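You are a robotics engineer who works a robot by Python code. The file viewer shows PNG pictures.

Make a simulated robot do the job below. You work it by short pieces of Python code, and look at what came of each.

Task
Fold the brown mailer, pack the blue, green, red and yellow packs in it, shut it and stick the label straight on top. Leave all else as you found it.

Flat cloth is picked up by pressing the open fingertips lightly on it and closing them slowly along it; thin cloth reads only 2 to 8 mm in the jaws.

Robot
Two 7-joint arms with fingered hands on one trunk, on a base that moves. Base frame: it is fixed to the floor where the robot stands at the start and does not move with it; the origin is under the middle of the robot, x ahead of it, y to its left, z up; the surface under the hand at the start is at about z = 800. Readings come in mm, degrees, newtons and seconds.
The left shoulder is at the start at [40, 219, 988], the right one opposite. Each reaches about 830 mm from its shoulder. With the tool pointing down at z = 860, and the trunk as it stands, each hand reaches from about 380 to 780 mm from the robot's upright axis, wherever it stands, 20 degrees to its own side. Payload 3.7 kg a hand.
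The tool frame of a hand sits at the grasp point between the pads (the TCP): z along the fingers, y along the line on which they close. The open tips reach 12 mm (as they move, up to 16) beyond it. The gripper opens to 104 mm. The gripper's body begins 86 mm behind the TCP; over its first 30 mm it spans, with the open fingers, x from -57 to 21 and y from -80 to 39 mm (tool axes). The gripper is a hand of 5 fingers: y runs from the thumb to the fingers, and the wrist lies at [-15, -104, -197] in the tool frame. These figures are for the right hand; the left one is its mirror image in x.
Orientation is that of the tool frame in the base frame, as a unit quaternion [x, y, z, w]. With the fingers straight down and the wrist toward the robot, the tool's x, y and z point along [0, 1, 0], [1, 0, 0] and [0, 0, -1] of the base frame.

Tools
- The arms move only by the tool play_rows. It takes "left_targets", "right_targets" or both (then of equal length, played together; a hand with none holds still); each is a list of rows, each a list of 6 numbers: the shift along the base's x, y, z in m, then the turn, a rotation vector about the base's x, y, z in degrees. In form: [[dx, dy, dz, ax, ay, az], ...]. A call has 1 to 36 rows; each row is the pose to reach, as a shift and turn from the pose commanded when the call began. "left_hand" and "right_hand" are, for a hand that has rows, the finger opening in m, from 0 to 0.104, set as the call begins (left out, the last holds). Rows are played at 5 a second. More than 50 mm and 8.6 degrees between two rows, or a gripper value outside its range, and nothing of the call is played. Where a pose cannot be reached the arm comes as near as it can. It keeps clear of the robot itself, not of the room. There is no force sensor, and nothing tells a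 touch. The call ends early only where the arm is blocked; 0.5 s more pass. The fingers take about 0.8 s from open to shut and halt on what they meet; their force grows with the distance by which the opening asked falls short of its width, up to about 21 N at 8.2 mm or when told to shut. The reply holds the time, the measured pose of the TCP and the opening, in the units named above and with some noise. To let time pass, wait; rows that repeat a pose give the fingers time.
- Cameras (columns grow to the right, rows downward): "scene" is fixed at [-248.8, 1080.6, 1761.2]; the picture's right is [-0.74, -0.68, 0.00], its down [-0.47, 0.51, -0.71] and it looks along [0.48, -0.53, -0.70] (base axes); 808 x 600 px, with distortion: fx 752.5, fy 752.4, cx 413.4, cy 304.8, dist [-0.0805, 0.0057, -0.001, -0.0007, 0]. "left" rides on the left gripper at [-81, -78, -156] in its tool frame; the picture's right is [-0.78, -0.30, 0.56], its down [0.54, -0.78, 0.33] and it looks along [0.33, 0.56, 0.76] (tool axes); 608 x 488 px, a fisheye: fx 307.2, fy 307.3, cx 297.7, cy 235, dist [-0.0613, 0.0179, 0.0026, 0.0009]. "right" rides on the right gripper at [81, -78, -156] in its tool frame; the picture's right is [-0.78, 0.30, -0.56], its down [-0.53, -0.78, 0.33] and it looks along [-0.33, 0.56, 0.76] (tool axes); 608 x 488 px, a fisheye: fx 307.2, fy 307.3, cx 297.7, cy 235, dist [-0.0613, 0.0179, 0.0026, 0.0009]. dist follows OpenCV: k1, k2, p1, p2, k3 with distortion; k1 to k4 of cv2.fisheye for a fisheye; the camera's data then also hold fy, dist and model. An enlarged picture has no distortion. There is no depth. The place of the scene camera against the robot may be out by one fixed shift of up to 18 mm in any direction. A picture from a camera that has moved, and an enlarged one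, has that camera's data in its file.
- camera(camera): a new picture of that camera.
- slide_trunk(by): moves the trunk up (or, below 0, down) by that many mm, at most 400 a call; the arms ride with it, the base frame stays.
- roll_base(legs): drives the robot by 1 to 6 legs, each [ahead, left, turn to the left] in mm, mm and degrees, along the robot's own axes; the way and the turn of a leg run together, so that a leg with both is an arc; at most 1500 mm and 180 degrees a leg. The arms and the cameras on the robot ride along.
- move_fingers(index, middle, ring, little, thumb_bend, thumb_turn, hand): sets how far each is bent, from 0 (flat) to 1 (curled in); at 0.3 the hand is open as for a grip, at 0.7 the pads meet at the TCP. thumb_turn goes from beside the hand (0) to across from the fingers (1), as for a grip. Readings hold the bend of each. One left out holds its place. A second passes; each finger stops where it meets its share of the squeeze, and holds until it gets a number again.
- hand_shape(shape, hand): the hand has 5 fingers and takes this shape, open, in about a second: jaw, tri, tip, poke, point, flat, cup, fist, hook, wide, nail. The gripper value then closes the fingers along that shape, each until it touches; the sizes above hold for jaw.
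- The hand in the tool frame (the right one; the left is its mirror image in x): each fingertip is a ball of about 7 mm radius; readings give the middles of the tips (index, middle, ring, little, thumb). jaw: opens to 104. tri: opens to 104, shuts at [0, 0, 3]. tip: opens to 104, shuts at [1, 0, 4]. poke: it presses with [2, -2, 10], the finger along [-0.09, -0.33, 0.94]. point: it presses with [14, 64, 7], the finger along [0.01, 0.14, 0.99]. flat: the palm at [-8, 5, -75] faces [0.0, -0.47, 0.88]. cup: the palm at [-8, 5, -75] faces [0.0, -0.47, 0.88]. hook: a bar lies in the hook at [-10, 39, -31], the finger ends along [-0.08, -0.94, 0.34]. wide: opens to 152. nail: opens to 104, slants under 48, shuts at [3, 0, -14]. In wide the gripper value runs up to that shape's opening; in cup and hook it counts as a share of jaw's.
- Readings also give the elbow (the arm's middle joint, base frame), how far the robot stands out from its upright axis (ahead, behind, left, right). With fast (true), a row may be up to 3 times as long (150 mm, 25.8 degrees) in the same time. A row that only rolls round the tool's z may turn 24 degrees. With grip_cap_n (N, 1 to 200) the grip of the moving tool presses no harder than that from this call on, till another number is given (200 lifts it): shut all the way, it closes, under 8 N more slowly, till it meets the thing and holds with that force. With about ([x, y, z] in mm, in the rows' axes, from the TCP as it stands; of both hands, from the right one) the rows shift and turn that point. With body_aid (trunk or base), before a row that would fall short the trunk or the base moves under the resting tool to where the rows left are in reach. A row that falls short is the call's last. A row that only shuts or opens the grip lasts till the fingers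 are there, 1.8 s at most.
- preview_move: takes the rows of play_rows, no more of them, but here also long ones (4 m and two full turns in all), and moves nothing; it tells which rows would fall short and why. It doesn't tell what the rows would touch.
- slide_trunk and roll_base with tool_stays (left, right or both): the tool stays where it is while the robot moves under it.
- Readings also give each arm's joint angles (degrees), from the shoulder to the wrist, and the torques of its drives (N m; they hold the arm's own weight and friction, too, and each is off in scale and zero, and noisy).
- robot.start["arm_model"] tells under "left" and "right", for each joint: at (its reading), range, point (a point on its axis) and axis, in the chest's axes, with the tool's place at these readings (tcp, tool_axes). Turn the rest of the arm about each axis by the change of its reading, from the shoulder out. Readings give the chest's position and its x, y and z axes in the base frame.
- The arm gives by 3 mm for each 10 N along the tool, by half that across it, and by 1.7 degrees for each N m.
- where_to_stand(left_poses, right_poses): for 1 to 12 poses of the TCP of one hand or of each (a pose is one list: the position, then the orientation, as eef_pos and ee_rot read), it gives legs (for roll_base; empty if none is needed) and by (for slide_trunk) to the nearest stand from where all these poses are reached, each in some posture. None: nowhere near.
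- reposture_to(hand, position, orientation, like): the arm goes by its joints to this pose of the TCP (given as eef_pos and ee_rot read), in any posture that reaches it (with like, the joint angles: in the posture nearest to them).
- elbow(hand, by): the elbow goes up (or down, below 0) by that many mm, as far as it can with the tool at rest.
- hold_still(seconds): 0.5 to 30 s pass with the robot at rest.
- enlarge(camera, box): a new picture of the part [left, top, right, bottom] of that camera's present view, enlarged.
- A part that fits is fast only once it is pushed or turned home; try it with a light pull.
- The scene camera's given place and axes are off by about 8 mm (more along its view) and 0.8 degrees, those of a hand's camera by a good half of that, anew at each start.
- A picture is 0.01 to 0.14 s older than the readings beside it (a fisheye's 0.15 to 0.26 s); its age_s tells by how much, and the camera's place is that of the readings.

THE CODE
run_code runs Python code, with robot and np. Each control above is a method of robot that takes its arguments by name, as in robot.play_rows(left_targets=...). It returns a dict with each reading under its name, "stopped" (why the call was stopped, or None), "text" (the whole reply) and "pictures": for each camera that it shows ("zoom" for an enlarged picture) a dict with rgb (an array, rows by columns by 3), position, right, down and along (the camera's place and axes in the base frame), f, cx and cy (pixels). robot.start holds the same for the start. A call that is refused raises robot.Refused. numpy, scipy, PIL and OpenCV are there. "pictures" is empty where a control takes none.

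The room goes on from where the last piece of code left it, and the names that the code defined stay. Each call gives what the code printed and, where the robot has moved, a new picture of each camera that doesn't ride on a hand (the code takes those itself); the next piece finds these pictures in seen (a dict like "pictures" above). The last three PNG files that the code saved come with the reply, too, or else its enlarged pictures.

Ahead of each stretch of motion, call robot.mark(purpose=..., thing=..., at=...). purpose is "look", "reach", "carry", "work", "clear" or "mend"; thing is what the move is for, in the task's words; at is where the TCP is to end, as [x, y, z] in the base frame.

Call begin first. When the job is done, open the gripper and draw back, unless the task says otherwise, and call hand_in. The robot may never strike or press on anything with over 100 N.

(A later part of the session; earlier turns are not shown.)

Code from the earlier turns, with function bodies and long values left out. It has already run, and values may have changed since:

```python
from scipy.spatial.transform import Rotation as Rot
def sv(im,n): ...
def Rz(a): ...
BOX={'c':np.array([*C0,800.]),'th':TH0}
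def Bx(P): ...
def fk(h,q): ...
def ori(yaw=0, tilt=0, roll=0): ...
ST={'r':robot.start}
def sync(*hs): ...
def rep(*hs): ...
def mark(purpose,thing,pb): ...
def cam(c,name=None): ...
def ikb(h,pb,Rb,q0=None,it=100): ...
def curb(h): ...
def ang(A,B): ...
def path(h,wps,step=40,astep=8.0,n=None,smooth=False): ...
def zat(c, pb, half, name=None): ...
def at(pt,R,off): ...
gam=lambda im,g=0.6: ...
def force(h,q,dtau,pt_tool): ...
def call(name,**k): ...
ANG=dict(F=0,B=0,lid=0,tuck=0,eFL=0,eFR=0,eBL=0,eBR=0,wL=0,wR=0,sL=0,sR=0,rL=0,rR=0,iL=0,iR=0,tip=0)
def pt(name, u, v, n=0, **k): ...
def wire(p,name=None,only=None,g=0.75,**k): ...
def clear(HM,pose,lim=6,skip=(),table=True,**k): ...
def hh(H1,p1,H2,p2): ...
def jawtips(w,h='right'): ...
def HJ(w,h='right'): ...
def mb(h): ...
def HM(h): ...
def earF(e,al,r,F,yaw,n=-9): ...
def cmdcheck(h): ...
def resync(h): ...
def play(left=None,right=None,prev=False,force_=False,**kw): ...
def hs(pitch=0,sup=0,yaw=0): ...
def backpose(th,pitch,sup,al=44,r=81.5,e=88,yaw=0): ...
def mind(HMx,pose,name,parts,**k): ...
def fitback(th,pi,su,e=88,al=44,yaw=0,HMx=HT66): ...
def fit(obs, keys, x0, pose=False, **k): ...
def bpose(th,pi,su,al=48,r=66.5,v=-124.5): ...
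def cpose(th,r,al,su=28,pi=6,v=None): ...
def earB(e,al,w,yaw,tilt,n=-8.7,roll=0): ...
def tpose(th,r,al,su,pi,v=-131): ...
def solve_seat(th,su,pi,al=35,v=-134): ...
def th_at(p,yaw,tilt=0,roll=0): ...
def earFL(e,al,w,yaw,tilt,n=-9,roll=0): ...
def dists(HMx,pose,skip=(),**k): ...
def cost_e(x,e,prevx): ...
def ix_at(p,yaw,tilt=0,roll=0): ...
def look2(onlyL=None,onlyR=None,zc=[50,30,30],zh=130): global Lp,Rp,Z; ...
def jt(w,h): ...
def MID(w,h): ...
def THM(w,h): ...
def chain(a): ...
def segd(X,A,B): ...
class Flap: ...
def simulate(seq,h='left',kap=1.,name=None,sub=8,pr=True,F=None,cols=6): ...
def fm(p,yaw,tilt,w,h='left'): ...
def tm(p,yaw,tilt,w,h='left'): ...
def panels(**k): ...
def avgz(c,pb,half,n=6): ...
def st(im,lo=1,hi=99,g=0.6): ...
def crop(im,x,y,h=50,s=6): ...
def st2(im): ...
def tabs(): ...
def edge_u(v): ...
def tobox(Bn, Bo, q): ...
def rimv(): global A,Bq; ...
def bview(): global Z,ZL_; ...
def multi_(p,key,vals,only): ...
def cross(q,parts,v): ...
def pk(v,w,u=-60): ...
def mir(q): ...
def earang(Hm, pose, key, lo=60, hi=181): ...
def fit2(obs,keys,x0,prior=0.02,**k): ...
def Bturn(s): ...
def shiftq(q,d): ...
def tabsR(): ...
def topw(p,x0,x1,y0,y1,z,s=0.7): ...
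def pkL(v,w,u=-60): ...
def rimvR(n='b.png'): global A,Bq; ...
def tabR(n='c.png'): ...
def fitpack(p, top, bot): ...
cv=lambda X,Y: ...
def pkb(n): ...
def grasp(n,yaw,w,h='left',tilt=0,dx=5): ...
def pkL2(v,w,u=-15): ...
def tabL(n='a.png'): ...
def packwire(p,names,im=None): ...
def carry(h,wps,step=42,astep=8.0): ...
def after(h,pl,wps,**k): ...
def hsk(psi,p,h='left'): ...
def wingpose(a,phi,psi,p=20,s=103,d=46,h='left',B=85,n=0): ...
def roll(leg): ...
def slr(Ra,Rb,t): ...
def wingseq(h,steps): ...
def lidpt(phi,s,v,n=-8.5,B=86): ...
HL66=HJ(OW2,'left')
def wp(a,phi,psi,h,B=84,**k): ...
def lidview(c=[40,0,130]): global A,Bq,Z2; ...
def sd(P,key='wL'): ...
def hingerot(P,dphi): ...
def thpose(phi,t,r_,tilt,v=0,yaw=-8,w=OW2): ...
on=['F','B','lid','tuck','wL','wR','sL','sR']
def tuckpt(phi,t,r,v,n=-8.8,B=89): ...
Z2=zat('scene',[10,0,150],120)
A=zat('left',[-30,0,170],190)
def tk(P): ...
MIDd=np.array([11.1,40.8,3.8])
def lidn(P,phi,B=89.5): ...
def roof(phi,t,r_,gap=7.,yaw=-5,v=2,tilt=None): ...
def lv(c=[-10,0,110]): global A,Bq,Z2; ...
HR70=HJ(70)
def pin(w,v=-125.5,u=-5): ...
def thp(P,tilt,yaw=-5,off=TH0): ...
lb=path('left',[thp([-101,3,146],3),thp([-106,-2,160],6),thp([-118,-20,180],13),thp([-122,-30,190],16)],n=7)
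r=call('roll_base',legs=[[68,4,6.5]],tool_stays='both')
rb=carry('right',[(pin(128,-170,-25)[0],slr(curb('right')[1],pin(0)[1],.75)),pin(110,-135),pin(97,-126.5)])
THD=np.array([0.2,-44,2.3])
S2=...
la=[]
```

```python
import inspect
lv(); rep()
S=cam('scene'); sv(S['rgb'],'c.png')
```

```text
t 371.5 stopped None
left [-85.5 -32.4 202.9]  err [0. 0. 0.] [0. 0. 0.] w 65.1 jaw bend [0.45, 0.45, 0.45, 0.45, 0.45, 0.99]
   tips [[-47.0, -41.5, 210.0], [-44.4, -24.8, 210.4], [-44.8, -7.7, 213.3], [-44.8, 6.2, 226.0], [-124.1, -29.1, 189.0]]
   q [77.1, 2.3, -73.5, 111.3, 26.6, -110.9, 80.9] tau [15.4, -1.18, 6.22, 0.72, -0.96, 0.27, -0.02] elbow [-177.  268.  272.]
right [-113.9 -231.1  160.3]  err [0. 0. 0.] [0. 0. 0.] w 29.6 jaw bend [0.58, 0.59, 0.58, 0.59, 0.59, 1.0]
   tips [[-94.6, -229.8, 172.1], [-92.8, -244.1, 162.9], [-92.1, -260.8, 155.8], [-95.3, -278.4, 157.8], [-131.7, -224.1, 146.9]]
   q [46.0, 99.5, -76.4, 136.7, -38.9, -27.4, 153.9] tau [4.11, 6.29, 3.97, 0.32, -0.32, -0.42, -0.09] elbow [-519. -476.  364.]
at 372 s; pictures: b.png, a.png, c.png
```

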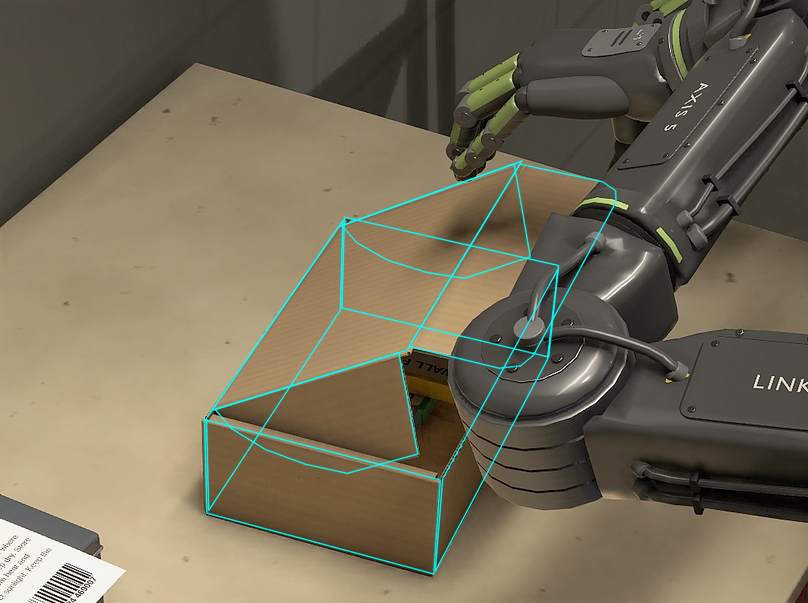

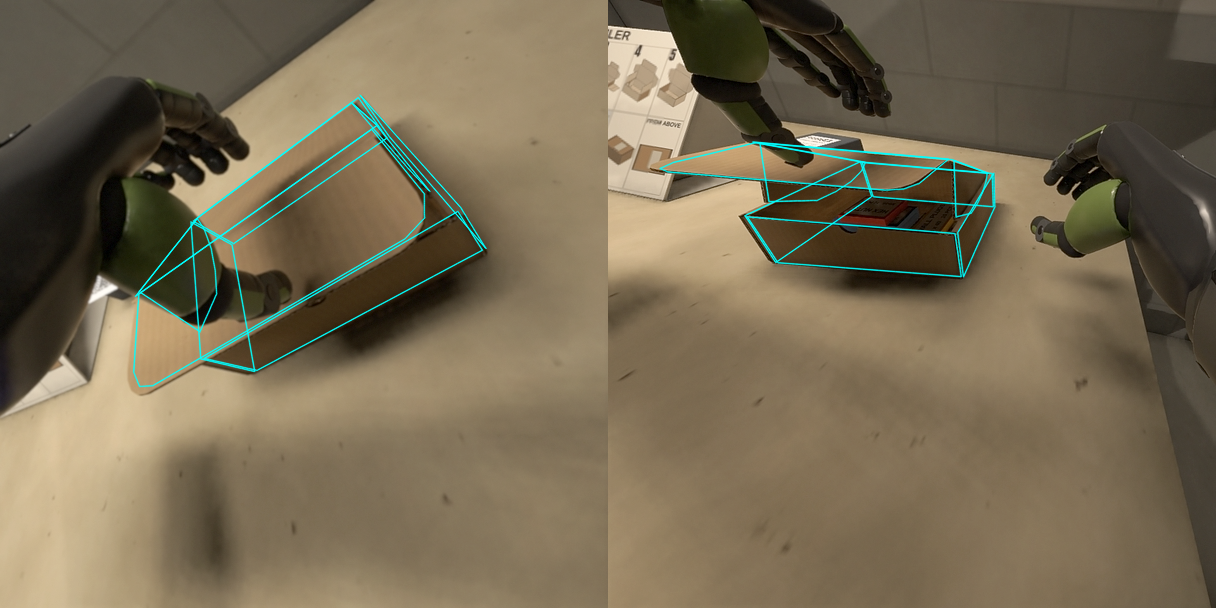

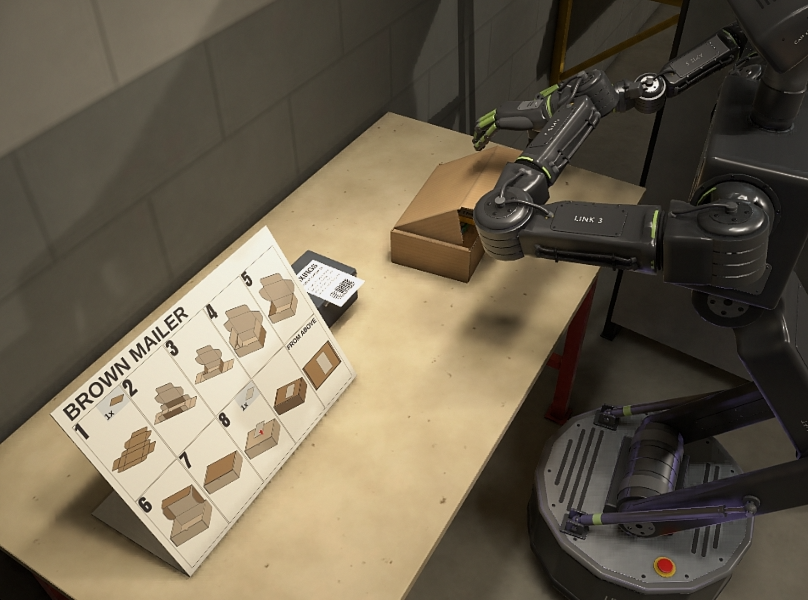

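```python
def fkb(h,q):
    r=ST['r']; A=np.array(r['chest axes']).T
    pp,RR,pts,axs=fk(h,q); return Bx(A@pp+r['chest position']),Rz(BOX['th']).T@A@RR
q0=np.array(ST['r']['right_joint angles'])
print(fkb('right',q0)[0],mb('right')[0])
for yaw,tilt in [(88,45),(80,45),(70,45),(60,45),(45,45),(88,60),(70,60),(50,60),(30,40),(88,30),(60,30)]:
    P=fm((-5,-125.5,100),yaw,tilt,70,'right')[:2]
    print(yaw,tilt,ikb('right',*P),ikb('right',*P,q0=[50,55,-66,93,-25,45,85]))
print(robot.start['arm_model']['right'] if 0 else [j['range'] for j in robot.start['arm_model']['right']['joints']] if 'joints' in robot.start['arm_model']['right'] else robot.start['arm_model']['right'])
```

```text
[-115.51979328 -232.55113876  162.46312899] [-113.93855994 -231.06628084  160.3       ]
88 45 (array([ 105.,   39., -147.,   70., -131.,  -80.,  172.]), np.float64(155.5), np.float64(59.9), 0, array([-247., -357.,  386.])) (array([ 59.,  45., -69.,  53., -22.,  81.,  76.]), np.float64(0.0), np.float64(0.0), 34, array([-292., -378.,  219.]))
80 45 (array([ 108.,   43., -147.,   80., -128.,  -70.,  172.]), np.float64(153.9), np.float64(54.8), 0, array([-265., -376.,  394.])) (array([ 52.,  52., -65.,  66., -22.,  68.,  78.]), np.float64(0.0), np.float64(0.0), 47, array([-325., -403.,  214.]))
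70 45 (array([ 110.,   48., -147.,   89., -123.,  -60.,  172.]), np.float64(135.1), np.float64(46.3), 0, array([-285., -395.,  393.])) (array([ 46.,  58., -61.,  80., -20.,  52.,  79.]), np.float64(0.0), np.float64(0.0), 63, array([-361., -425.,  215.]))
60 45 (array([ 108.,   53., -147.,   96., -116.,  -50.,  172.]), np.float64(95.2), np.float64(34.4), 0, array([-302., -412.,  382.])) (array([ 39.,  63., -59.,  91., -15.,  36.,  76.]), np.float64(0.0), np.float64(0.0), 53, array([-389., -439.,  219.]))
45 45 (array([  97.,   63., -140.,  106., -100.,  -35.,  172.]), np.float64(4.9), np.float64(7.4), 0, array([-340., -441.,  339.])) (array([ 26.,  65., -49., 106.,  -8.,  12.,  68.]), np.float64(0.0), np.float64(0.0), 38, array([-422., -446.,  210.]))
88 60 (array([  88.,   34., -147.,   52., -122.,  -97.,  172.]), np.float64(95.4), np.float64(55.8), 0, array([-229., -336.,  309.])) (array([ 54.,  37., -66.,  38., -12.,  93.,  69.]), np.float64(0.0), np.float64(0.0), 22, array([-279., -342.,  187.]))
70 60 (array([  93.,   43., -147.,   75., -116.,  -79.,  172.]), np.float64(76.5), np.float64(38.4), 0, array([-258., -375.,  331.])) (array([ 37.,  51., -54.,  70.,  -8.,  62.,  66.]), np.float64(0.0), np.float64(0.0), 53, array([-359., -400.,  172.]))
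50 60 (array([  91.,   51., -147.,   93., -102.,  -65.,  172.]), np.float64(15.7), np.float64(13.2), 0, array([-291., -407.,  323.])) (array([ 17.,  55., -39.,  92.,   2.,  34.,  51.]), np.float64(0.0), np.float64(0.0), 52, array([-425., -416.,  156.]))
30 40 (array([ 35.,  68., -62., 119., -23., -18.,  89.]), np.float64(0.0), np.float64(0.0), 25, array([-414., -452.,  230.])) (array([ 27.,  66., -53., 119., -14., -17.,  77.]), np.float64(0.0), np.float64(0.0), 25, array([-422., -448.,  214.]))
88 30 (array([ 126.,   41., -147.,   90., -139.,  -63.,  172.]), np.float64(247.3), np.float64(70.8), 0, array([-288., -367.,  466.])) (array([ 66.,  50., -74.,  64., -34.,  73.,  87.]), np.float64(0.0), np.float64(0.0), 42, array([-295., -395.,  251.]))
60 30 (array([ 56.,  66., -71.,  97., -42.,  32., 108.]), np.float64(0.0), np.float64(0.0), 47, array([-375., -448.,  260.])) (array([ 61.,  67., -77.,  97., -37.,  31., 104.]), np.float64(0.0), np.float64(0.0), 47, array([-372., -449.,  270.]))
{'at': [103.15, 15.41, -72.78, 74.51, -114.93, 93.28, -125.12], 'range': [[-66.0, 170.0], [-23.0, 147.0], [-147.0, 147.0], [2.0, 144.0], [-164.0, 164.0], [-115.0, 115.0], [-172.0, 172.0]], 'point': [[38.3, -152.0, 0.4], [38.3, -220.5, 0.3], [127.6, -245.8, 21.3], [339.6, -286.5, 77.3], [396.4, -220.1, 116.6], [480.6, -57.7, 195.0], [513.8, -57.6, 151.1]], 'axis': [[0.0, -1.0, -0.0014], [0.2292, 0.0014, -0.9734], [0.9384, -0.2661, 0.2205], [-0.2955, -0.2867, 0.9113], [0.4233, 0.8159, 0.3939], [-0.6521, 0.5762, -0.4927], [0.6037, 0.0015, -0.7972]], 'slides': [False, False, False, False, False, False, False], 'tcp': [585.6, -42.3, -2.0], 'tool_axes': [[0.0, 1.0, 0.0018], [1.0, 0.0, 0.0024], [0.0024, 0.0018, -1.0]]}
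at 372 s; pictures: none, as the robot has not moved
```

```python
def jpath(h,qs,goal,step=35,astep=7.5):
    # Cartesian rows along a joint-space polyline; model offsets blended out at both ends
    from scipy.interpolate import PchipInterpolator
    qs=np.array(qs,float); s=np.concatenate([[0],np.cumsum(np.linalg.norm(np.diff(qs,axis=0),axis=1))]); f=PchipInterpolator(s/s[-1],qs)
    T=np.linspace(0,1,200); P=[fkb(h,f(t)) for t in T]
    p0,R0=curb(h); d0=p0-P[0][0]; d1=goal[0]-P[-1][0]
    r0=Rot.from_matrix(R0@P[0][1].T).as_rotvec(); r1=Rot.from_matrix(goal[1]@P[-1][1].T).as_rotvec()
    P=[(p+d0*(1-t)+d1*t,Rot.from_rotvec(r0*(1-t)+r1*t).as_matrix()@R) for (p,R),t in zip(P,T)]
    L=np.concatenate([[0],np.cumsum([max(np.linalg.norm(P[i+1][0]-P[i][0])/step,ang(P[i+1][1],P[i][1])/astep) for i in range(199)])])
    n=int(np.ceil(L[-1])); return [P[min(199,int(np.searchsorted(L,L[-1]*k/n-1e-9)))] for k in range(1,n+1)]
for yaw,tilt in [(80,45),(70,45),(88,45)]:
    G=fm((-5,-132,112),yaw,tilt,70,'right')[:2]
    qg=ikb('right',*G,q0=[50,55,-66,93,-25,45,85])[0]
    pl=jpath('right',[q0,qg],G)
    print(yaw,tilt,qg,len(pl)); print([ (p.round().tolist(),clear(HR70,(p,R),lim=15)) for p,R in pl])
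    play(right=pl,prev=True)
```

```text
80 45 [ 54.  53. -65.  67. -22.  69.  80.] 12
[([-99.0, -229.0, 139.0], []), ([-86.0, -226.0, 121.0], []), ([-74.0, -222.0, 106.0], []), ([-63.0, -218.0, 93.0], []), ([-53.0, -212.0, 83.0], []), ([-45.0, -206.0, 77.0], []), ([-37.0, -199.0, 73.0], []), ([-32.0, -192.0, 72.0], []), ([-27.0, -184.0, 73.0], []), ([-24.0, -176.0, 75.0], []), ([-22.0, -169.0, 80.0], ['wR-idx2 14', 'wR-idx3 12']), ([-21.0, -162.0, 85.0], ['lid-mid2 14', 'lid-mid3 15', 'wR-idx2 10', 'wR-idx3 6', 'wR-mid2 13', 'wR-mid3 9', 'wR-ring3 14'])]
every row is in reach
right fingertips at the last pose, as now bent (base frame): [[533.0, -28.0, 898.0], [550.0, -25.0, 898.0], [567.0, -24.0, 902.0], [582.0, -28.0, 912.0], [545.0, -59.0, 867.0]]
70 45 [ 47.  59. -61.  80. -19.  52.  80.] 11
[([-102.0, -228.0, 141.0], []), ([-90.0, -224.0, 124.0], []), ([-80.0, -219.0, 110.0], []), ([-70.0, -214.0, 98.0], []), ([-61.0, -207.0, 89.0], []), ([-53.0, -199.0, 82.0], []), ([-46.0, -192.0, 79.0], []), ([-39.0, -183.0, 78.0], []), ([-34.0, -174.0, 79.0], []), ([-30.0, -166.0, 81.0], ['wR-idx2 13', 'wR-idx3 10']), ([-26.0, -159.0, 85.0], ['lid-idx2 13', 'lid-idx3 14', 'lid-mid2 14', 'lid-mid3 15', 'wR-idx2 6', 'wR-idx3 3', 'wR-mid2 13', 'wR-mid3 9'])]
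every row is in reach
right fingertips at the last pose, as now bent (base frame): [[530.0, -25.0, 898.0], [547.0, -25.0, 898.0], [564.0, -27.0, 902.0], [578.0, -34.0, 912.0], [536.0, -58.0, 867.0]]
88 45 [ 60.  47. -70.  54. -22.  82.  77.] 13
[([-98.0, -231.0, 137.0], []), ([-83.0, -229.0, 117.0], []), ([-70.0, -227.0, 99.0], []), ([-58.0, -224.0, 85.0], []), ([-48.0, -219.0, 75.0], []), ([-39.0, -213.0, 67.0], []), ([-31.0, -207.0, 62.0], []), ([-26.0, -200.0, 61.0], []), ([-22.0, -193.0, 62.0], []), ([-19.0, -185.0, 66.0], []), ([-17.0, -178.0, 71.0], ['sR-idx3 15', 'rR-idx3 15']), ([-17.0, -171.0, 78.0], ['wR-idx3 13']), ([-17.0, -164.0, 85.0], ['lid-mid2 14', 'lid-mid3 15', 'lid-ring3 13', 'wR-idx2 12', 'wR-idx3 8', 'wR-mid2 13', 'wR-mid3 9', 'wR-ring3 12'])]
every row is in reach
right fingertips at the last pose, as now bent (base frame): [[535.0, -30.0, 898.0], [551.0, -24.0, 898.0], [568.0, -21.0, 902.0], [584.0, -23.0, 912.0], [551.0, -59.0, 867.0]]
at 372 s; pictures: scene
```

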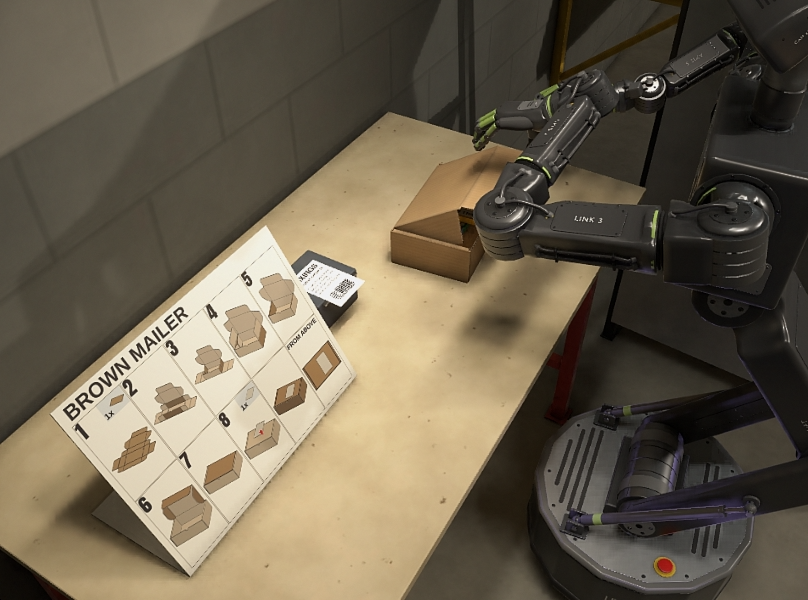

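```python
G=fm((-5,-128,104),87,45,70,'right')[:2]
qg=ikb('right',*G,q0=[50,55,-66,93,-25,45,85])[0]
qm=(q0+qg)/2; 
pl=jpath('right',[q0,qg],G)
# keep the hand a little higher in mid-path
n=len(pl); pl=[(p+[0,0,25*np.sin(np.pi*(i+1)/n)],R) for i,(p,R) in enumerate(pl)]
print([ (p.round().tolist(),clear(HR70,(p,R),lim=8)) for p,R in pl])
mark('reach','brown mailer (pin it at its right rim)',G[0])
r=play(right=pl,rh=70)
lv()
Z=zat('right',[-5,-122,85],70); sv(wire(Z,only=on),'c.png')
```

```text
[([-98.0, -230.0, 143.0], []), ([-83.0, -229.0, 128.0], []), ([-70.0, -226.0, 116.0], []), ([-59.0, -223.0, 105.0], []), ([-49.0, -218.0, 97.0], []), ([-40.0, -212.0, 90.0], []), ([-33.0, -206.0, 85.0], []), ([-27.0, -198.0, 81.0], []), ([-22.0, -190.0, 79.0], []), ([-19.0, -182.0, 77.0], []), ([-18.0, -175.0, 77.0], []), ([-17.0, -167.0, 77.0], []), ([-18.0, -160.0, 77.0], ['wR-idx2 8', 'wR-idx3 4', 'wR-mid3 5'])]
t 375.4 stopped None
right [ -18.1 -159.3   77.1]  err [-0.4  0.6 -0. ] [ 0.1 -0.   0.2] w 70.1 jaw bend [0.43, 0.43, 0.43, 0.43, 0.43, 0.99]
   tips [[-22.3, -126.9, 103.9], [-4.9, -127.5, 104.6], [10.9, -130.5, 107.6], [26.5, -139.1, 117.3], [-19.5, -187.3, 45.2]]
   q [75.8, 48.1, -105.3, 56.4, 3.9, 77.3, 64.0] tau [15.05, 1.42, 4.26, -0.55, 0.91, 0.55, -0.04] elbow [-276. -385.  279.]
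at 375 s; pictures: scene, b.png, a.png, c.png
```

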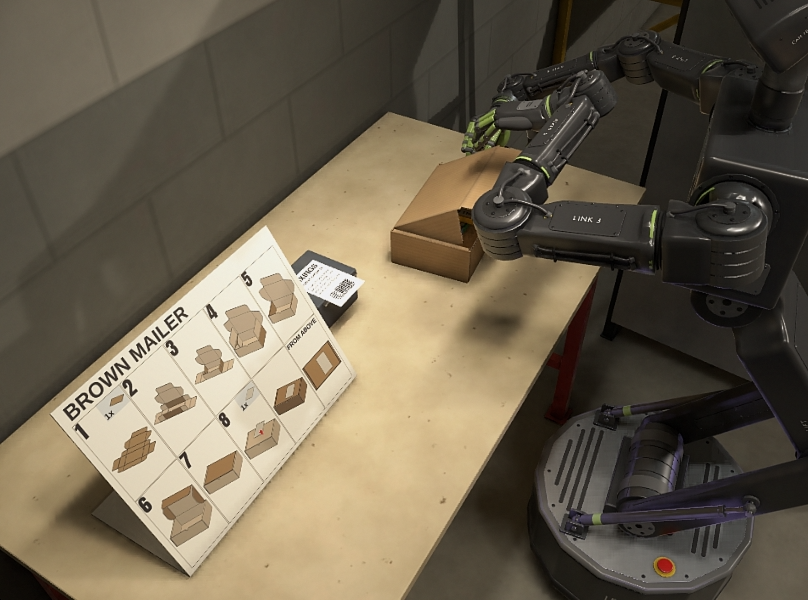

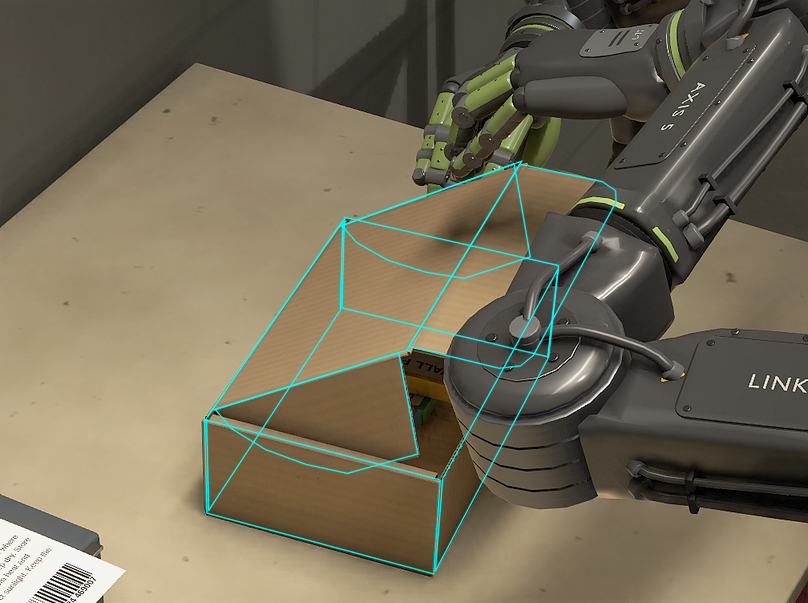

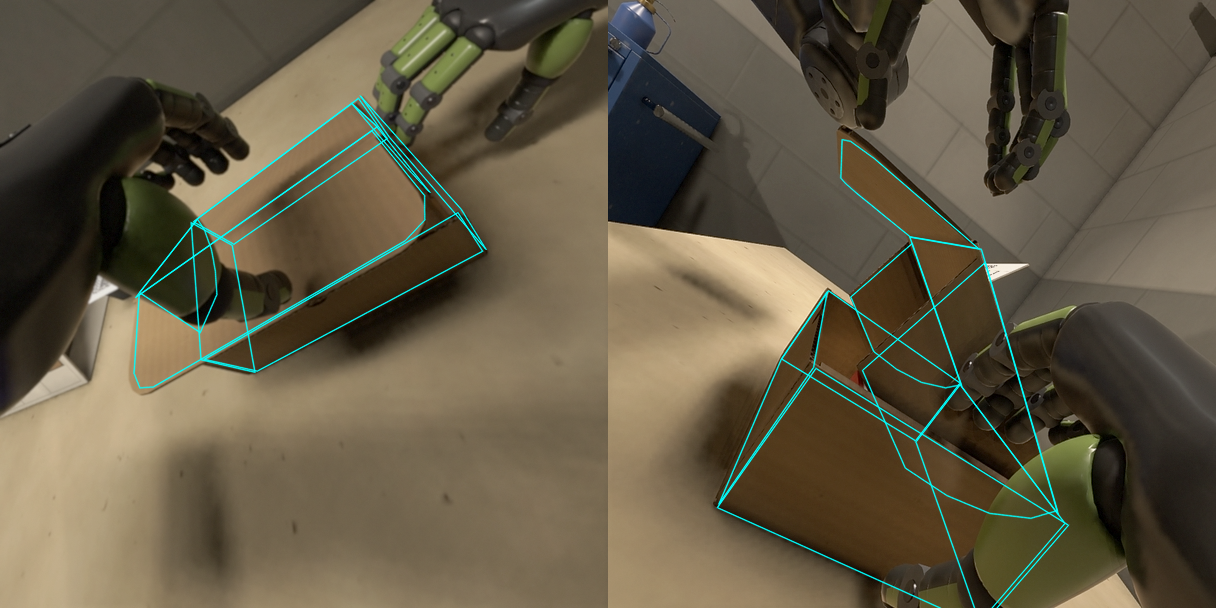

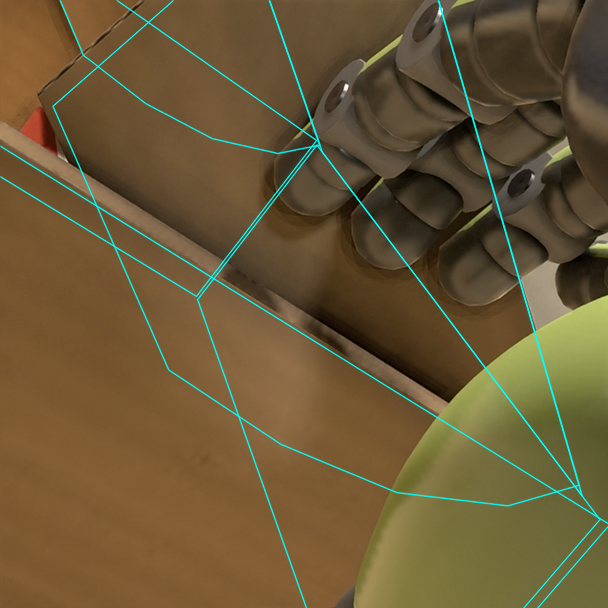

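```python
S2=[(57,26,61,18),(57,38,61,19),(56,50,61,20),(55,63,61,21),(54.5,76,61,22),(54,89,60,22),(54,100,60,None),(55,107,60,None),(60,108,56,None),(65,107,50,None),(70,106,42,None)]
la=[roof(phi,t,r_,tilt=tl,yaw=-10,v=-18)[0] for phi,t,r_,tl in S2]
for s,P in zip(S2,la): print(s,P[0].round(1),(P[0]+P[1]@THD).round(1),(P[0]+P[1]@MIDd).round(1))
print(THD,MIDd,THM(66,'left'),MID(66,'left'))
tau0=np.array(ST['r']['right_joint torques'])
pinp=lambda w,v=-125.3: fm((-5,v,w),87,45,70,'right')[:2]
mark('work','brown mailer (pin it on the table)',pinp(80)[0])
r=play(right=[pinp(95,-125.8),pinp(88),pinp(84),pinp(80)],left=carry('left',[la[0]],step=8))
print(force('right',r['right_joint angles'],np.array(r['right_joint torques'])-tau0,MID(70,'right')))
lv(); Z=zat('right',[-5,-122,85],70); sv(wire(Z,only=on),'c.png')
```

```text
(57, 26, 61, 18) [-68.  -25.3 195. ] [-108.4  -18.   179.2] [-26.7 -21.4 204. ]
(57, 38, 61, 19) [-70.3 -25.3 183. ] [-110.5  -18.   166.5] [-29.2 -21.3 192.7]
(56, 50, 61, 20) [-68.7 -25.2 174.2] [-108.6  -18.   157. ] [-27.7 -21.2 184.5]
(55, 63, 61, 21) [-64.5 -25.2 164.6] [-104.1  -18.   146.6] [-23.7 -21.1 175.6]
(54.5, 76, 61, 22) [-58.1 -25.1 154.3] [-97.4 -18.  135.7] [-17.6 -21.  166. ]
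(54, 89, 60, 22) [-48.4 -25.1 145.6] [-87.7 -18.  127. ] [ -7.8 -21.  157.4]
(54, 100, 60, None) [-38.2 -25.4 135. ] [-78.8 -18.  119.5] [  3.2 -21.4 143.6]
(55, 107, 60, None) [-32.5 -25.4 128.7] [-73.1 -18.  113. ] [  8.8 -21.4 137.5]
(60, 108, 56, None) [-33.4 -25.3 119.4] [-73.6 -18.  103.1] [  7.8 -21.3 128.8]
(65, 107, 50, None) [-34.9 -25.3 111.9] [-75.3 -18.   95.8] [  6.3 -21.3 121.2]
(70, 106, 42, None) [-35.7 -25.4 105.3] [-76.4 -18.   90.4] [  5.8 -21.4 113.5]
[  0.2 -44.    2.3] [11.1 40.8  3.8] [ -0.         -41.           2.68269231] [11. 40.  4.]
t 376.7 stopped None
left [-67.  -25.5 195.6]  err [ 0.9 -0.1  0.6] [ 0.1 -0.1  0.2] w 65.2 jaw bend [0.45, 0.45, 0.45, 0.45, 0.45, 0.99]
   tips [[-29.8, -37.8, 204.3], [-25.8, -21.4, 204.6], [-24.8, -4.3, 207.4], [-24.0, 9.7, 220.0], [-104.7, -19.0, 180.2]]
   q [78.8, 7.8, -77.1, 113.0, 27.3, -101.5, 80.0] tau [14.7, -1.01, 6.51, 0.34, -0.94, 0.07, 0.0] elbow [-176.  297.  281.]
right [ -16.3 -158.6   57.7]  err [ 1.4 -1.4  4.6] [ 0.7 -0.1  0.1] w 72.2 jaw bend [0.42, 0.41, 0.43, 0.43, 0.43, 0.99]
   tips [[-20.0, -125.3, 86.5], [-3.0, -124.8, 87.6], [12.7, -130.2, 88.5], [28.2, -138.9, 98.2], [-17.8, -186.2, 25.5]]
   q [72.4, 45.6, -104.6, 52.0, 4.8, 79.1, 61.6] tau [11.93, 0.97, 2.52, -1.27, -0.16, 0.01, -0.12] elbow [-274. -374.  262.]
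(array([-0. ,  0.2, -5.1]), array([-0.64, -0.4 ,  0.15, -0.43,  0.01,  0.04, -0.06]))
at 377 s; pictures: scene, b.png, a.png, c.png
```

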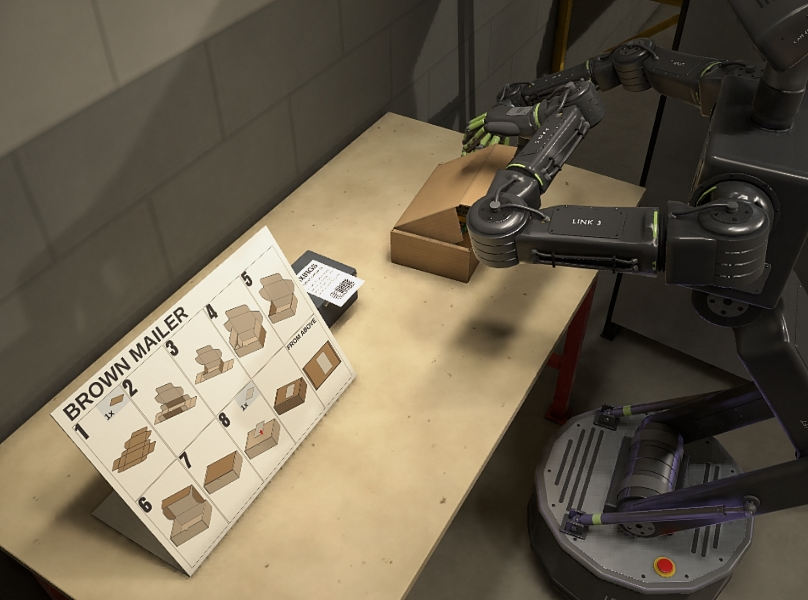

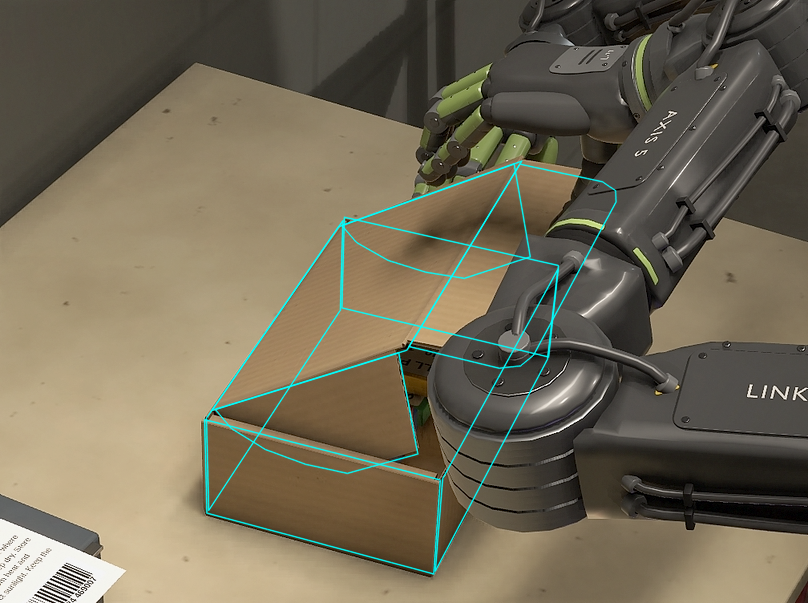

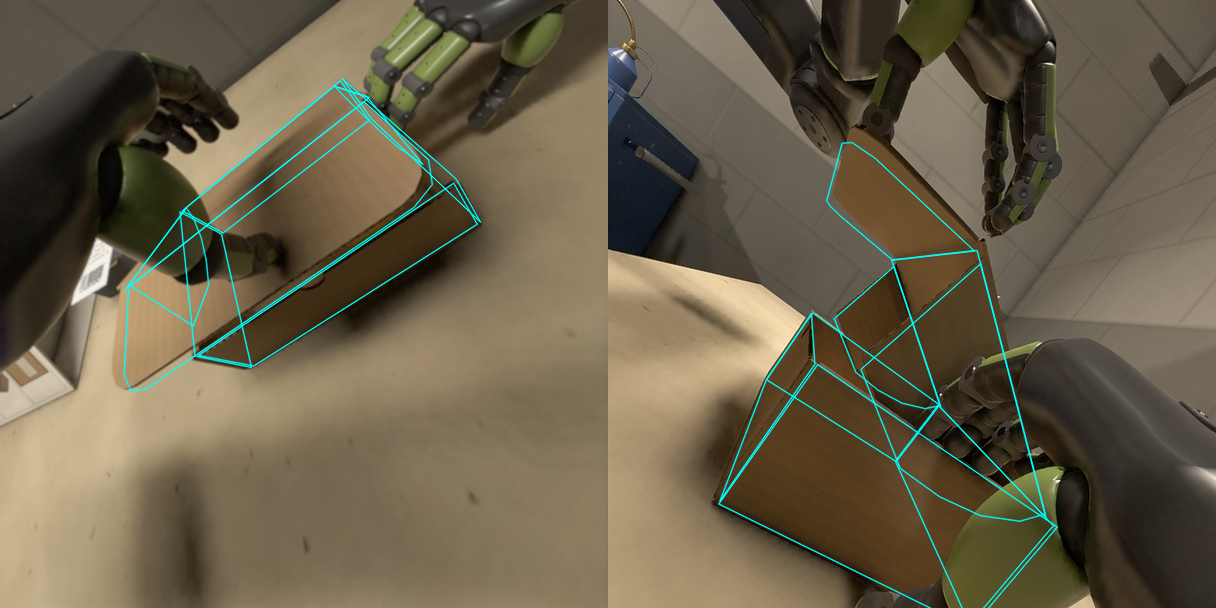

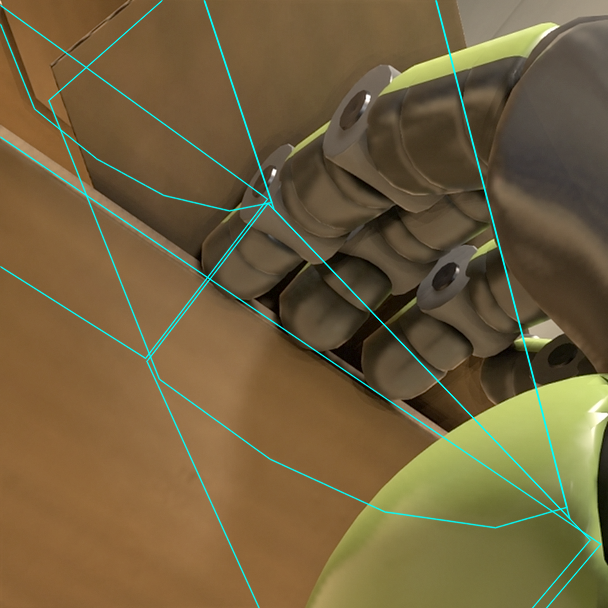

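```python
mark('work','tuck flap of the mailer (fold it)',la[3][0])
pl=carry('left',la[1:4],step=7)
r=play(right=[pinp(76),pinp(73)],left=pl)
print(force('right',r['right_joint angles'],np.array(r['right_joint torques'])-tau0,MID(70,'right')))
ANG.update(lid=55,tuck=63)
lv(); Z=zat('right',[-60,-110,130],120); sv(wire(Z,only=on),'c.png')
```

```text
t 378.4 stopped None
left [-64.8 -24.9 166.3]  err [-0.3  0.3  1.7] [0.1 0.3 0.1] w 65.6 jaw bend [0.45, 0.45, 0.45, 0.45, 0.45, 0.99]
   tips [[-28.0, -37.2, 176.7], [-24.0, -20.8, 177.2], [-23.1, -3.7, 179.8], [-22.8, 10.4, 192.3], [-102.6, -18.5, 148.4]]
   q [75.4, 9.0, -81.4, 113.4, 20.5, -98.5, 82.2] tau [14.9, -0.72, 6.12, 0.58, -1.13, 0.03, 0.01] elbow [-180.  307.  261.]
right [ -15.8 -156.7   56.8]  err [ 1.9  0.5 10.7] [ 1.9 -0.6  0.1] w 70.9 jaw bend [0.43, 0.42, 0.43, 0.43, 0.43, 0.99]
   tips [[-20.2, -124.9, 85.2], [-4.1, -124.1, 85.9], [12.9, -128.8, 88.4], [28.4, -137.7, 98.1], [-17.0, -183.6, 24.1]]
   q [71.4, 44.6, -103.9, 49.9, 5.6, 80.7, 60.8] tau [7.12, 2.33, -2.35, -1.84, -2.32, -1.49, -0.1] elbow [-271. -370.  256.]
(array([  0.5,  -0.8, -16. ]), array([-0.26,  0.23, -0.74,  0.25,  0.15, -0.02,  0.01]))
at 378 s; pictures: scene, b.png, a.png, c.png
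```

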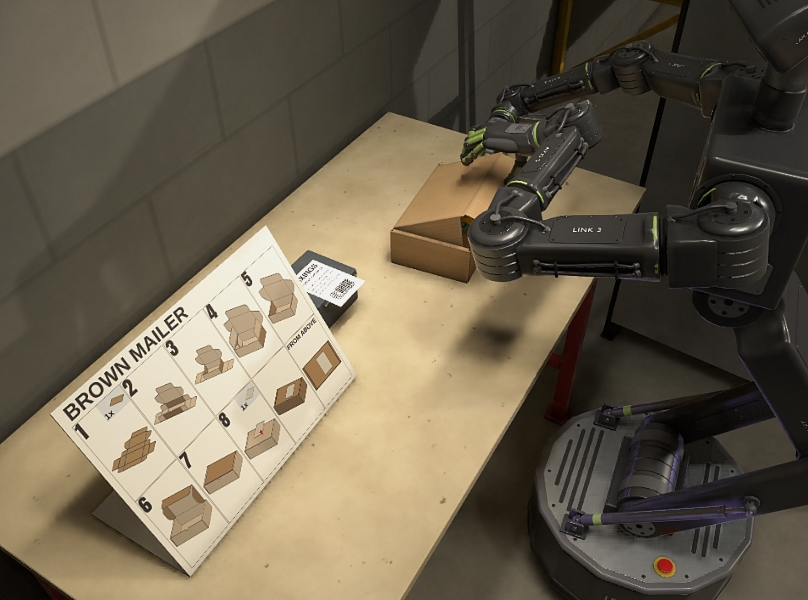

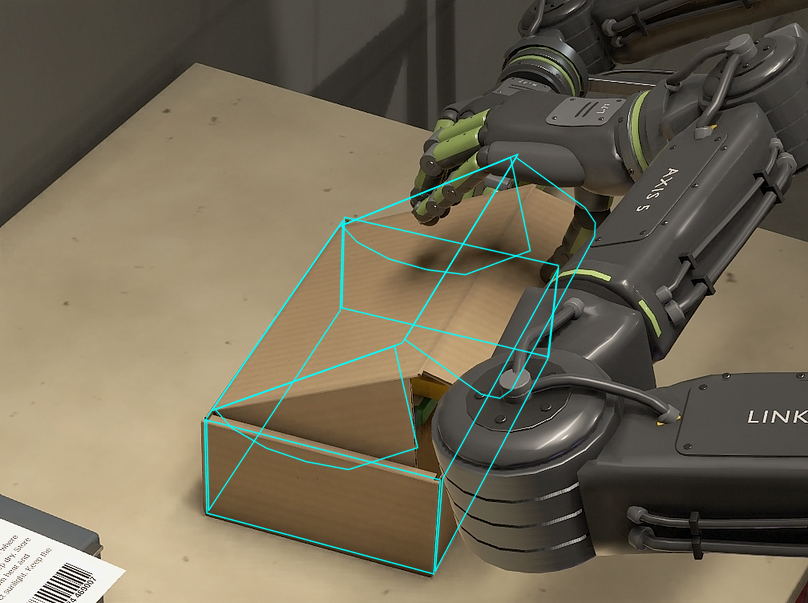

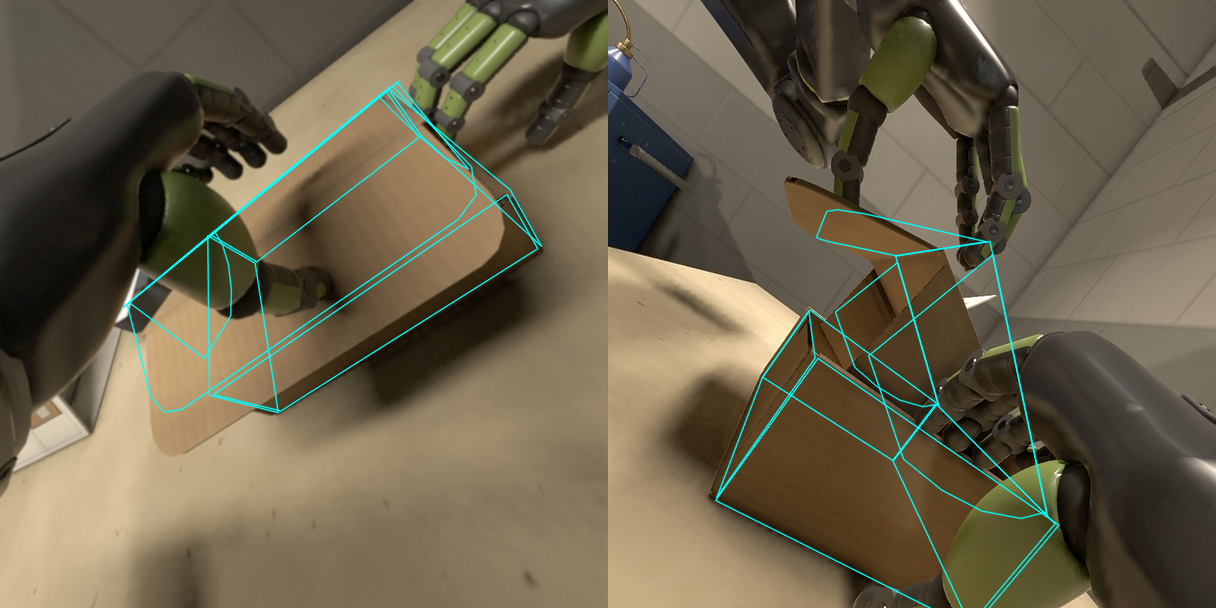

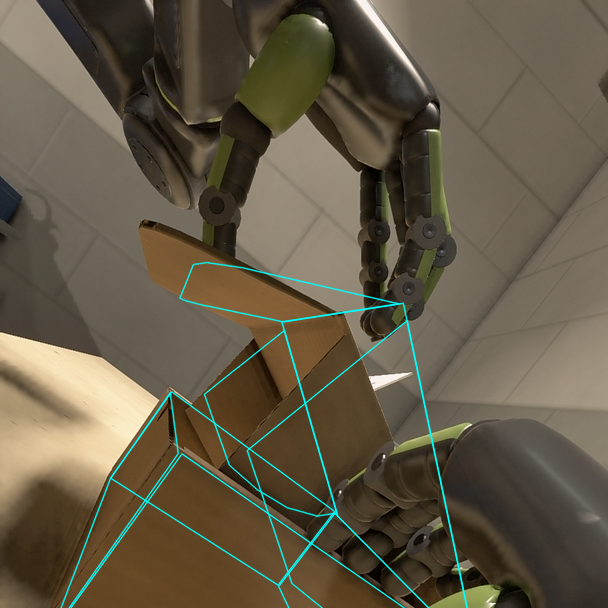

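```python
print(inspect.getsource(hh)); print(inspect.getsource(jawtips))
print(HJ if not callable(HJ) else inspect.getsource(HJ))
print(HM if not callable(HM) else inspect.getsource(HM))
n_,A_=HL66
for part in dict.fromkeys(n_): print(part,A_[n_==part][[0,-1]].round(1).tolist())
print({k:v[1] for k,v in panels().items() if k in('lid','tuck','wR')})
sv(gam(Z['rgb'],.7),'c.png'); sv(gam(Z2['rgb'],.8),'b.png'); sv(gam(A['rgb'],.7),'a.png')
```

```text
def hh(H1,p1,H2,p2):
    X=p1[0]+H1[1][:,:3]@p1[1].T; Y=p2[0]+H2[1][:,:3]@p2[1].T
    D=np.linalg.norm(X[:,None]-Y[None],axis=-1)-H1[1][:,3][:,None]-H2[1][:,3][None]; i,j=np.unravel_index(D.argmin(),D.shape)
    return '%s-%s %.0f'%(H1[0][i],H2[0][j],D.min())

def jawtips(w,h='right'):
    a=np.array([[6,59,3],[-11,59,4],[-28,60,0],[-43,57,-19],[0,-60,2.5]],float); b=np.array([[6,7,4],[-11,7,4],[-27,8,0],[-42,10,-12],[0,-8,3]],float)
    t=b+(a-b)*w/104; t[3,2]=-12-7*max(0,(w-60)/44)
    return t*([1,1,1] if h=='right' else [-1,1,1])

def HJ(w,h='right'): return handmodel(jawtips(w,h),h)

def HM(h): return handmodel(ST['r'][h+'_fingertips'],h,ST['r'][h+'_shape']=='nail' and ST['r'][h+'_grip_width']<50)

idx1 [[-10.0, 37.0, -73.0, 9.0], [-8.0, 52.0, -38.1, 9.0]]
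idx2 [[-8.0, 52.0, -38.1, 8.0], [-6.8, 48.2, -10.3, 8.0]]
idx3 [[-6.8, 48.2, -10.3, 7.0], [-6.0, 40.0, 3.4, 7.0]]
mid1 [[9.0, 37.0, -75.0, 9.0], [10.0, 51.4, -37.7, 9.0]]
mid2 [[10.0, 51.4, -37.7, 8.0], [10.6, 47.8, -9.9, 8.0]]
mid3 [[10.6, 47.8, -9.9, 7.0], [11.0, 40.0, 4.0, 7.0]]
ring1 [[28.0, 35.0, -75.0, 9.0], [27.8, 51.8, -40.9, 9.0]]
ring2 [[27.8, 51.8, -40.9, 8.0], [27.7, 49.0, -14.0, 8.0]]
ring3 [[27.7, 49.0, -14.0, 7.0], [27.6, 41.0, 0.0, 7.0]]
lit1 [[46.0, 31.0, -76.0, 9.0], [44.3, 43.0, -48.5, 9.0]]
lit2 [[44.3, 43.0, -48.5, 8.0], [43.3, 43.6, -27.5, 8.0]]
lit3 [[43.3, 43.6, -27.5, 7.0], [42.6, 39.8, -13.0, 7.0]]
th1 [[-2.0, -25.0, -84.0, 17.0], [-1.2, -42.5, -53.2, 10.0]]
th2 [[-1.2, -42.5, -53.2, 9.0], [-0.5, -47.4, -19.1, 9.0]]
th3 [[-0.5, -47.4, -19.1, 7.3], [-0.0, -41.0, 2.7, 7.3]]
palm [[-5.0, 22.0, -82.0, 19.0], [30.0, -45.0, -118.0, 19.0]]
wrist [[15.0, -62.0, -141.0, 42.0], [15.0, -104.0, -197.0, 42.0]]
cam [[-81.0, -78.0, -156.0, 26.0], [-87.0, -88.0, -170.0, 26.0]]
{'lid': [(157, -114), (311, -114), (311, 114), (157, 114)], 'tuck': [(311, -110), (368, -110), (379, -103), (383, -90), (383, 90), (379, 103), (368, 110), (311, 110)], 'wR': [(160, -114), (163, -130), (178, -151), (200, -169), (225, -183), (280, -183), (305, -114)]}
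at 378 s; pictures: c.png, b.png, a.png
```

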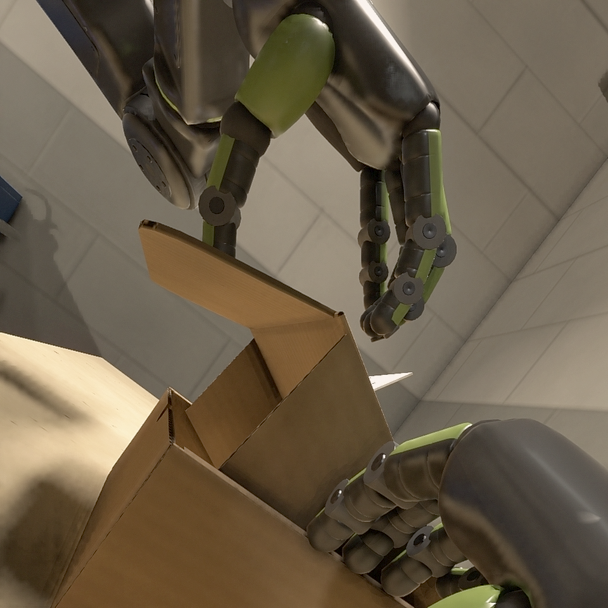

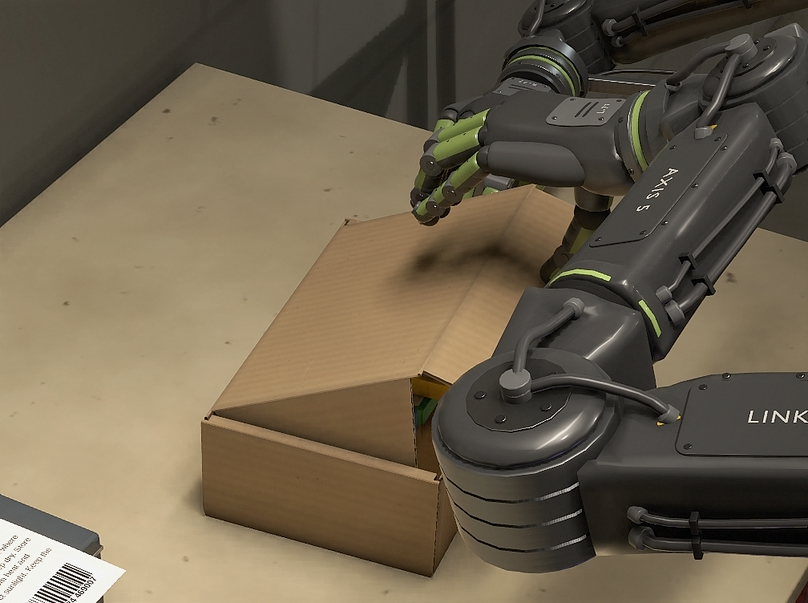

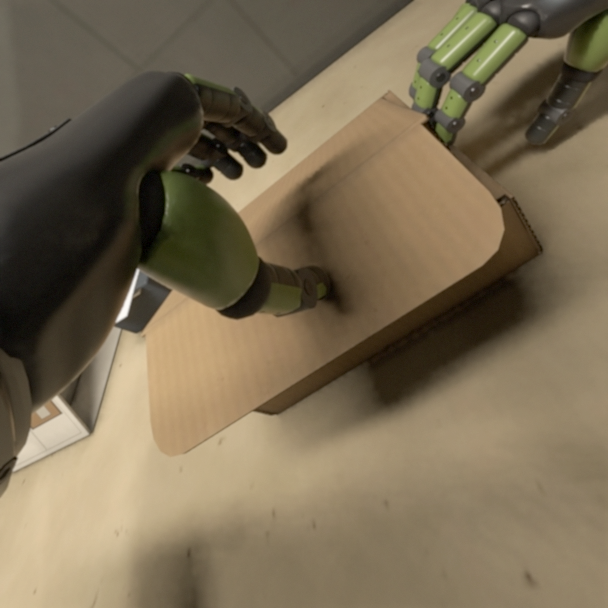

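```python
obs=[(Z2,'lid',311,114,421,374),(Z2,'lid',311,-114,531,184),(Z2,'lid',157,114,214,410),(Z2,'lid',157,-114,349,222),
(Z,'tuck',311,-110,338,314),(Z,'tuck',311,110,250,327),(Z,'tuck',368,-110,152,225),(Z,'tuck',383,90,149,281),
(A,'tuck',368,110,152,442),(A,'tuck',383,90,185,453),(A,'tuck',383,-90,488,263),(A,'tuck',368,-110,501,212),(A,'tuck',311,-110,425,124)]
x=fit2(obs,['B','lid','tuck'],[90,67,30],prior=1.0)
ANG.update(B=x[0],lid=x[1],tuck=x[2]); print(pt('tuck',383,0),pt('tuck',311,0),pt('lid',157,0))
wire(Z,'c.png',only=on); wire(A,'a.png',only=on); wire(Z2,'b.png',only=on)
for tl in [21,10,0,-10]:
  for yaw in [-10,-25,-40]:
    P=at((-140,-10,128),ori(yaw,tl),THM(104,'left')); print(tl,yaw,ikb('left',*P))
```

```text
{'B': 93.4, 'lid': 59.5, 'tuck': 42.4, 'du': -0.1, 'dv': 0.4, 'dth': -0.9} [ 0.1 -0.2  5.8  0.   1.1  0.3 -1.5  4.2 -2.9 -0.3  1.   2.1  8.1  4.4
  0.4 -0.1  0.8 -2.8 -2.5  3.3  1.5  2.1  2.7 -1.8 -1.9 -0.4 -0.1  0.4
 -0.9]
[-131.58314932    0.          130.09354166] [-62.12381164   0.         149.05140044] [74.95310146  0.         78.86650253]
21 -10 (array([ 87.,  10., -95., 117.,  27., -95.,  98.]), np.float64(0.0), np.float64(0.0), 20, array([-175.,  308.,  319.]))
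21 -25 (array([ 76.,  15., -86., 120.,  22., -84.,  78.]), np.float64(0.0), np.float64(0.0), 24, array([-187.,  339.,  268.]))
21 -40 (array([ 71.,  20., -80., 119.,  27., -70.,  62.]), np.float64(0.0), np.float64(0.0), 25, array([-199.,  362.,  245.]))
10 -10 (array([ 92.,  10., -96., 111.,  43., -87.,  96.]), np.float64(0.0), np.float64(0.0), 28, array([-174.,  307.,  347.]))
10 -25 (array([ 84.,  14., -89., 112.,  39., -80.,  78.]), np.float64(0.0), np.float64(0.0), 32, array([-178.,  329.,  309.]))
10 -40 (array([ 79.,  16., -83., 112.,  42., -71.,  59.]), np.float64(0.0), np.float64(0.0), 32, array([-185.,  343.,  282.]))
0 -10 (array([ 93.,   9., -95., 104.,  55., -83.,  89.]), np.float64(0.0), np.float64(0.0), 32, array([-174.,  305.,  354.]))
0 -25 (array([ 88.,  11., -90., 104.,  53., -77.,  73.]), np.float64(0.0), np.float64(0.0), 34, array([-175.,  316.,  328.]))
0 -40 (array([ 84.,  13., -86., 104.,  55., -72.,  55.]), np.float64(0.0), np.float64(0.0), 36, array([-178.,  323.,  307.]))
-10 -10 (array([ 93.,   8., -94.,  96.,  66., -81.,  82.]), np.float64(0.0), np.float64(0.0), 31, array([-174.,  298.,  354.]))
-10 -25 (array([ 90.,   8., -91.,  95.,  65., -77.,  66.]), np.float64(0.0), np.float64(0.0), 31, array([-173.,  299.,  338.]))
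-10 -40 (array([ 87.,   8., -88.,  94.,  67., -74.,  49.]), np.float64(0.0), np.float64(0.0), 31, array([-174.,  298.,  324.]))
at 378 s; pictures: c.png, a.png, b.png
```

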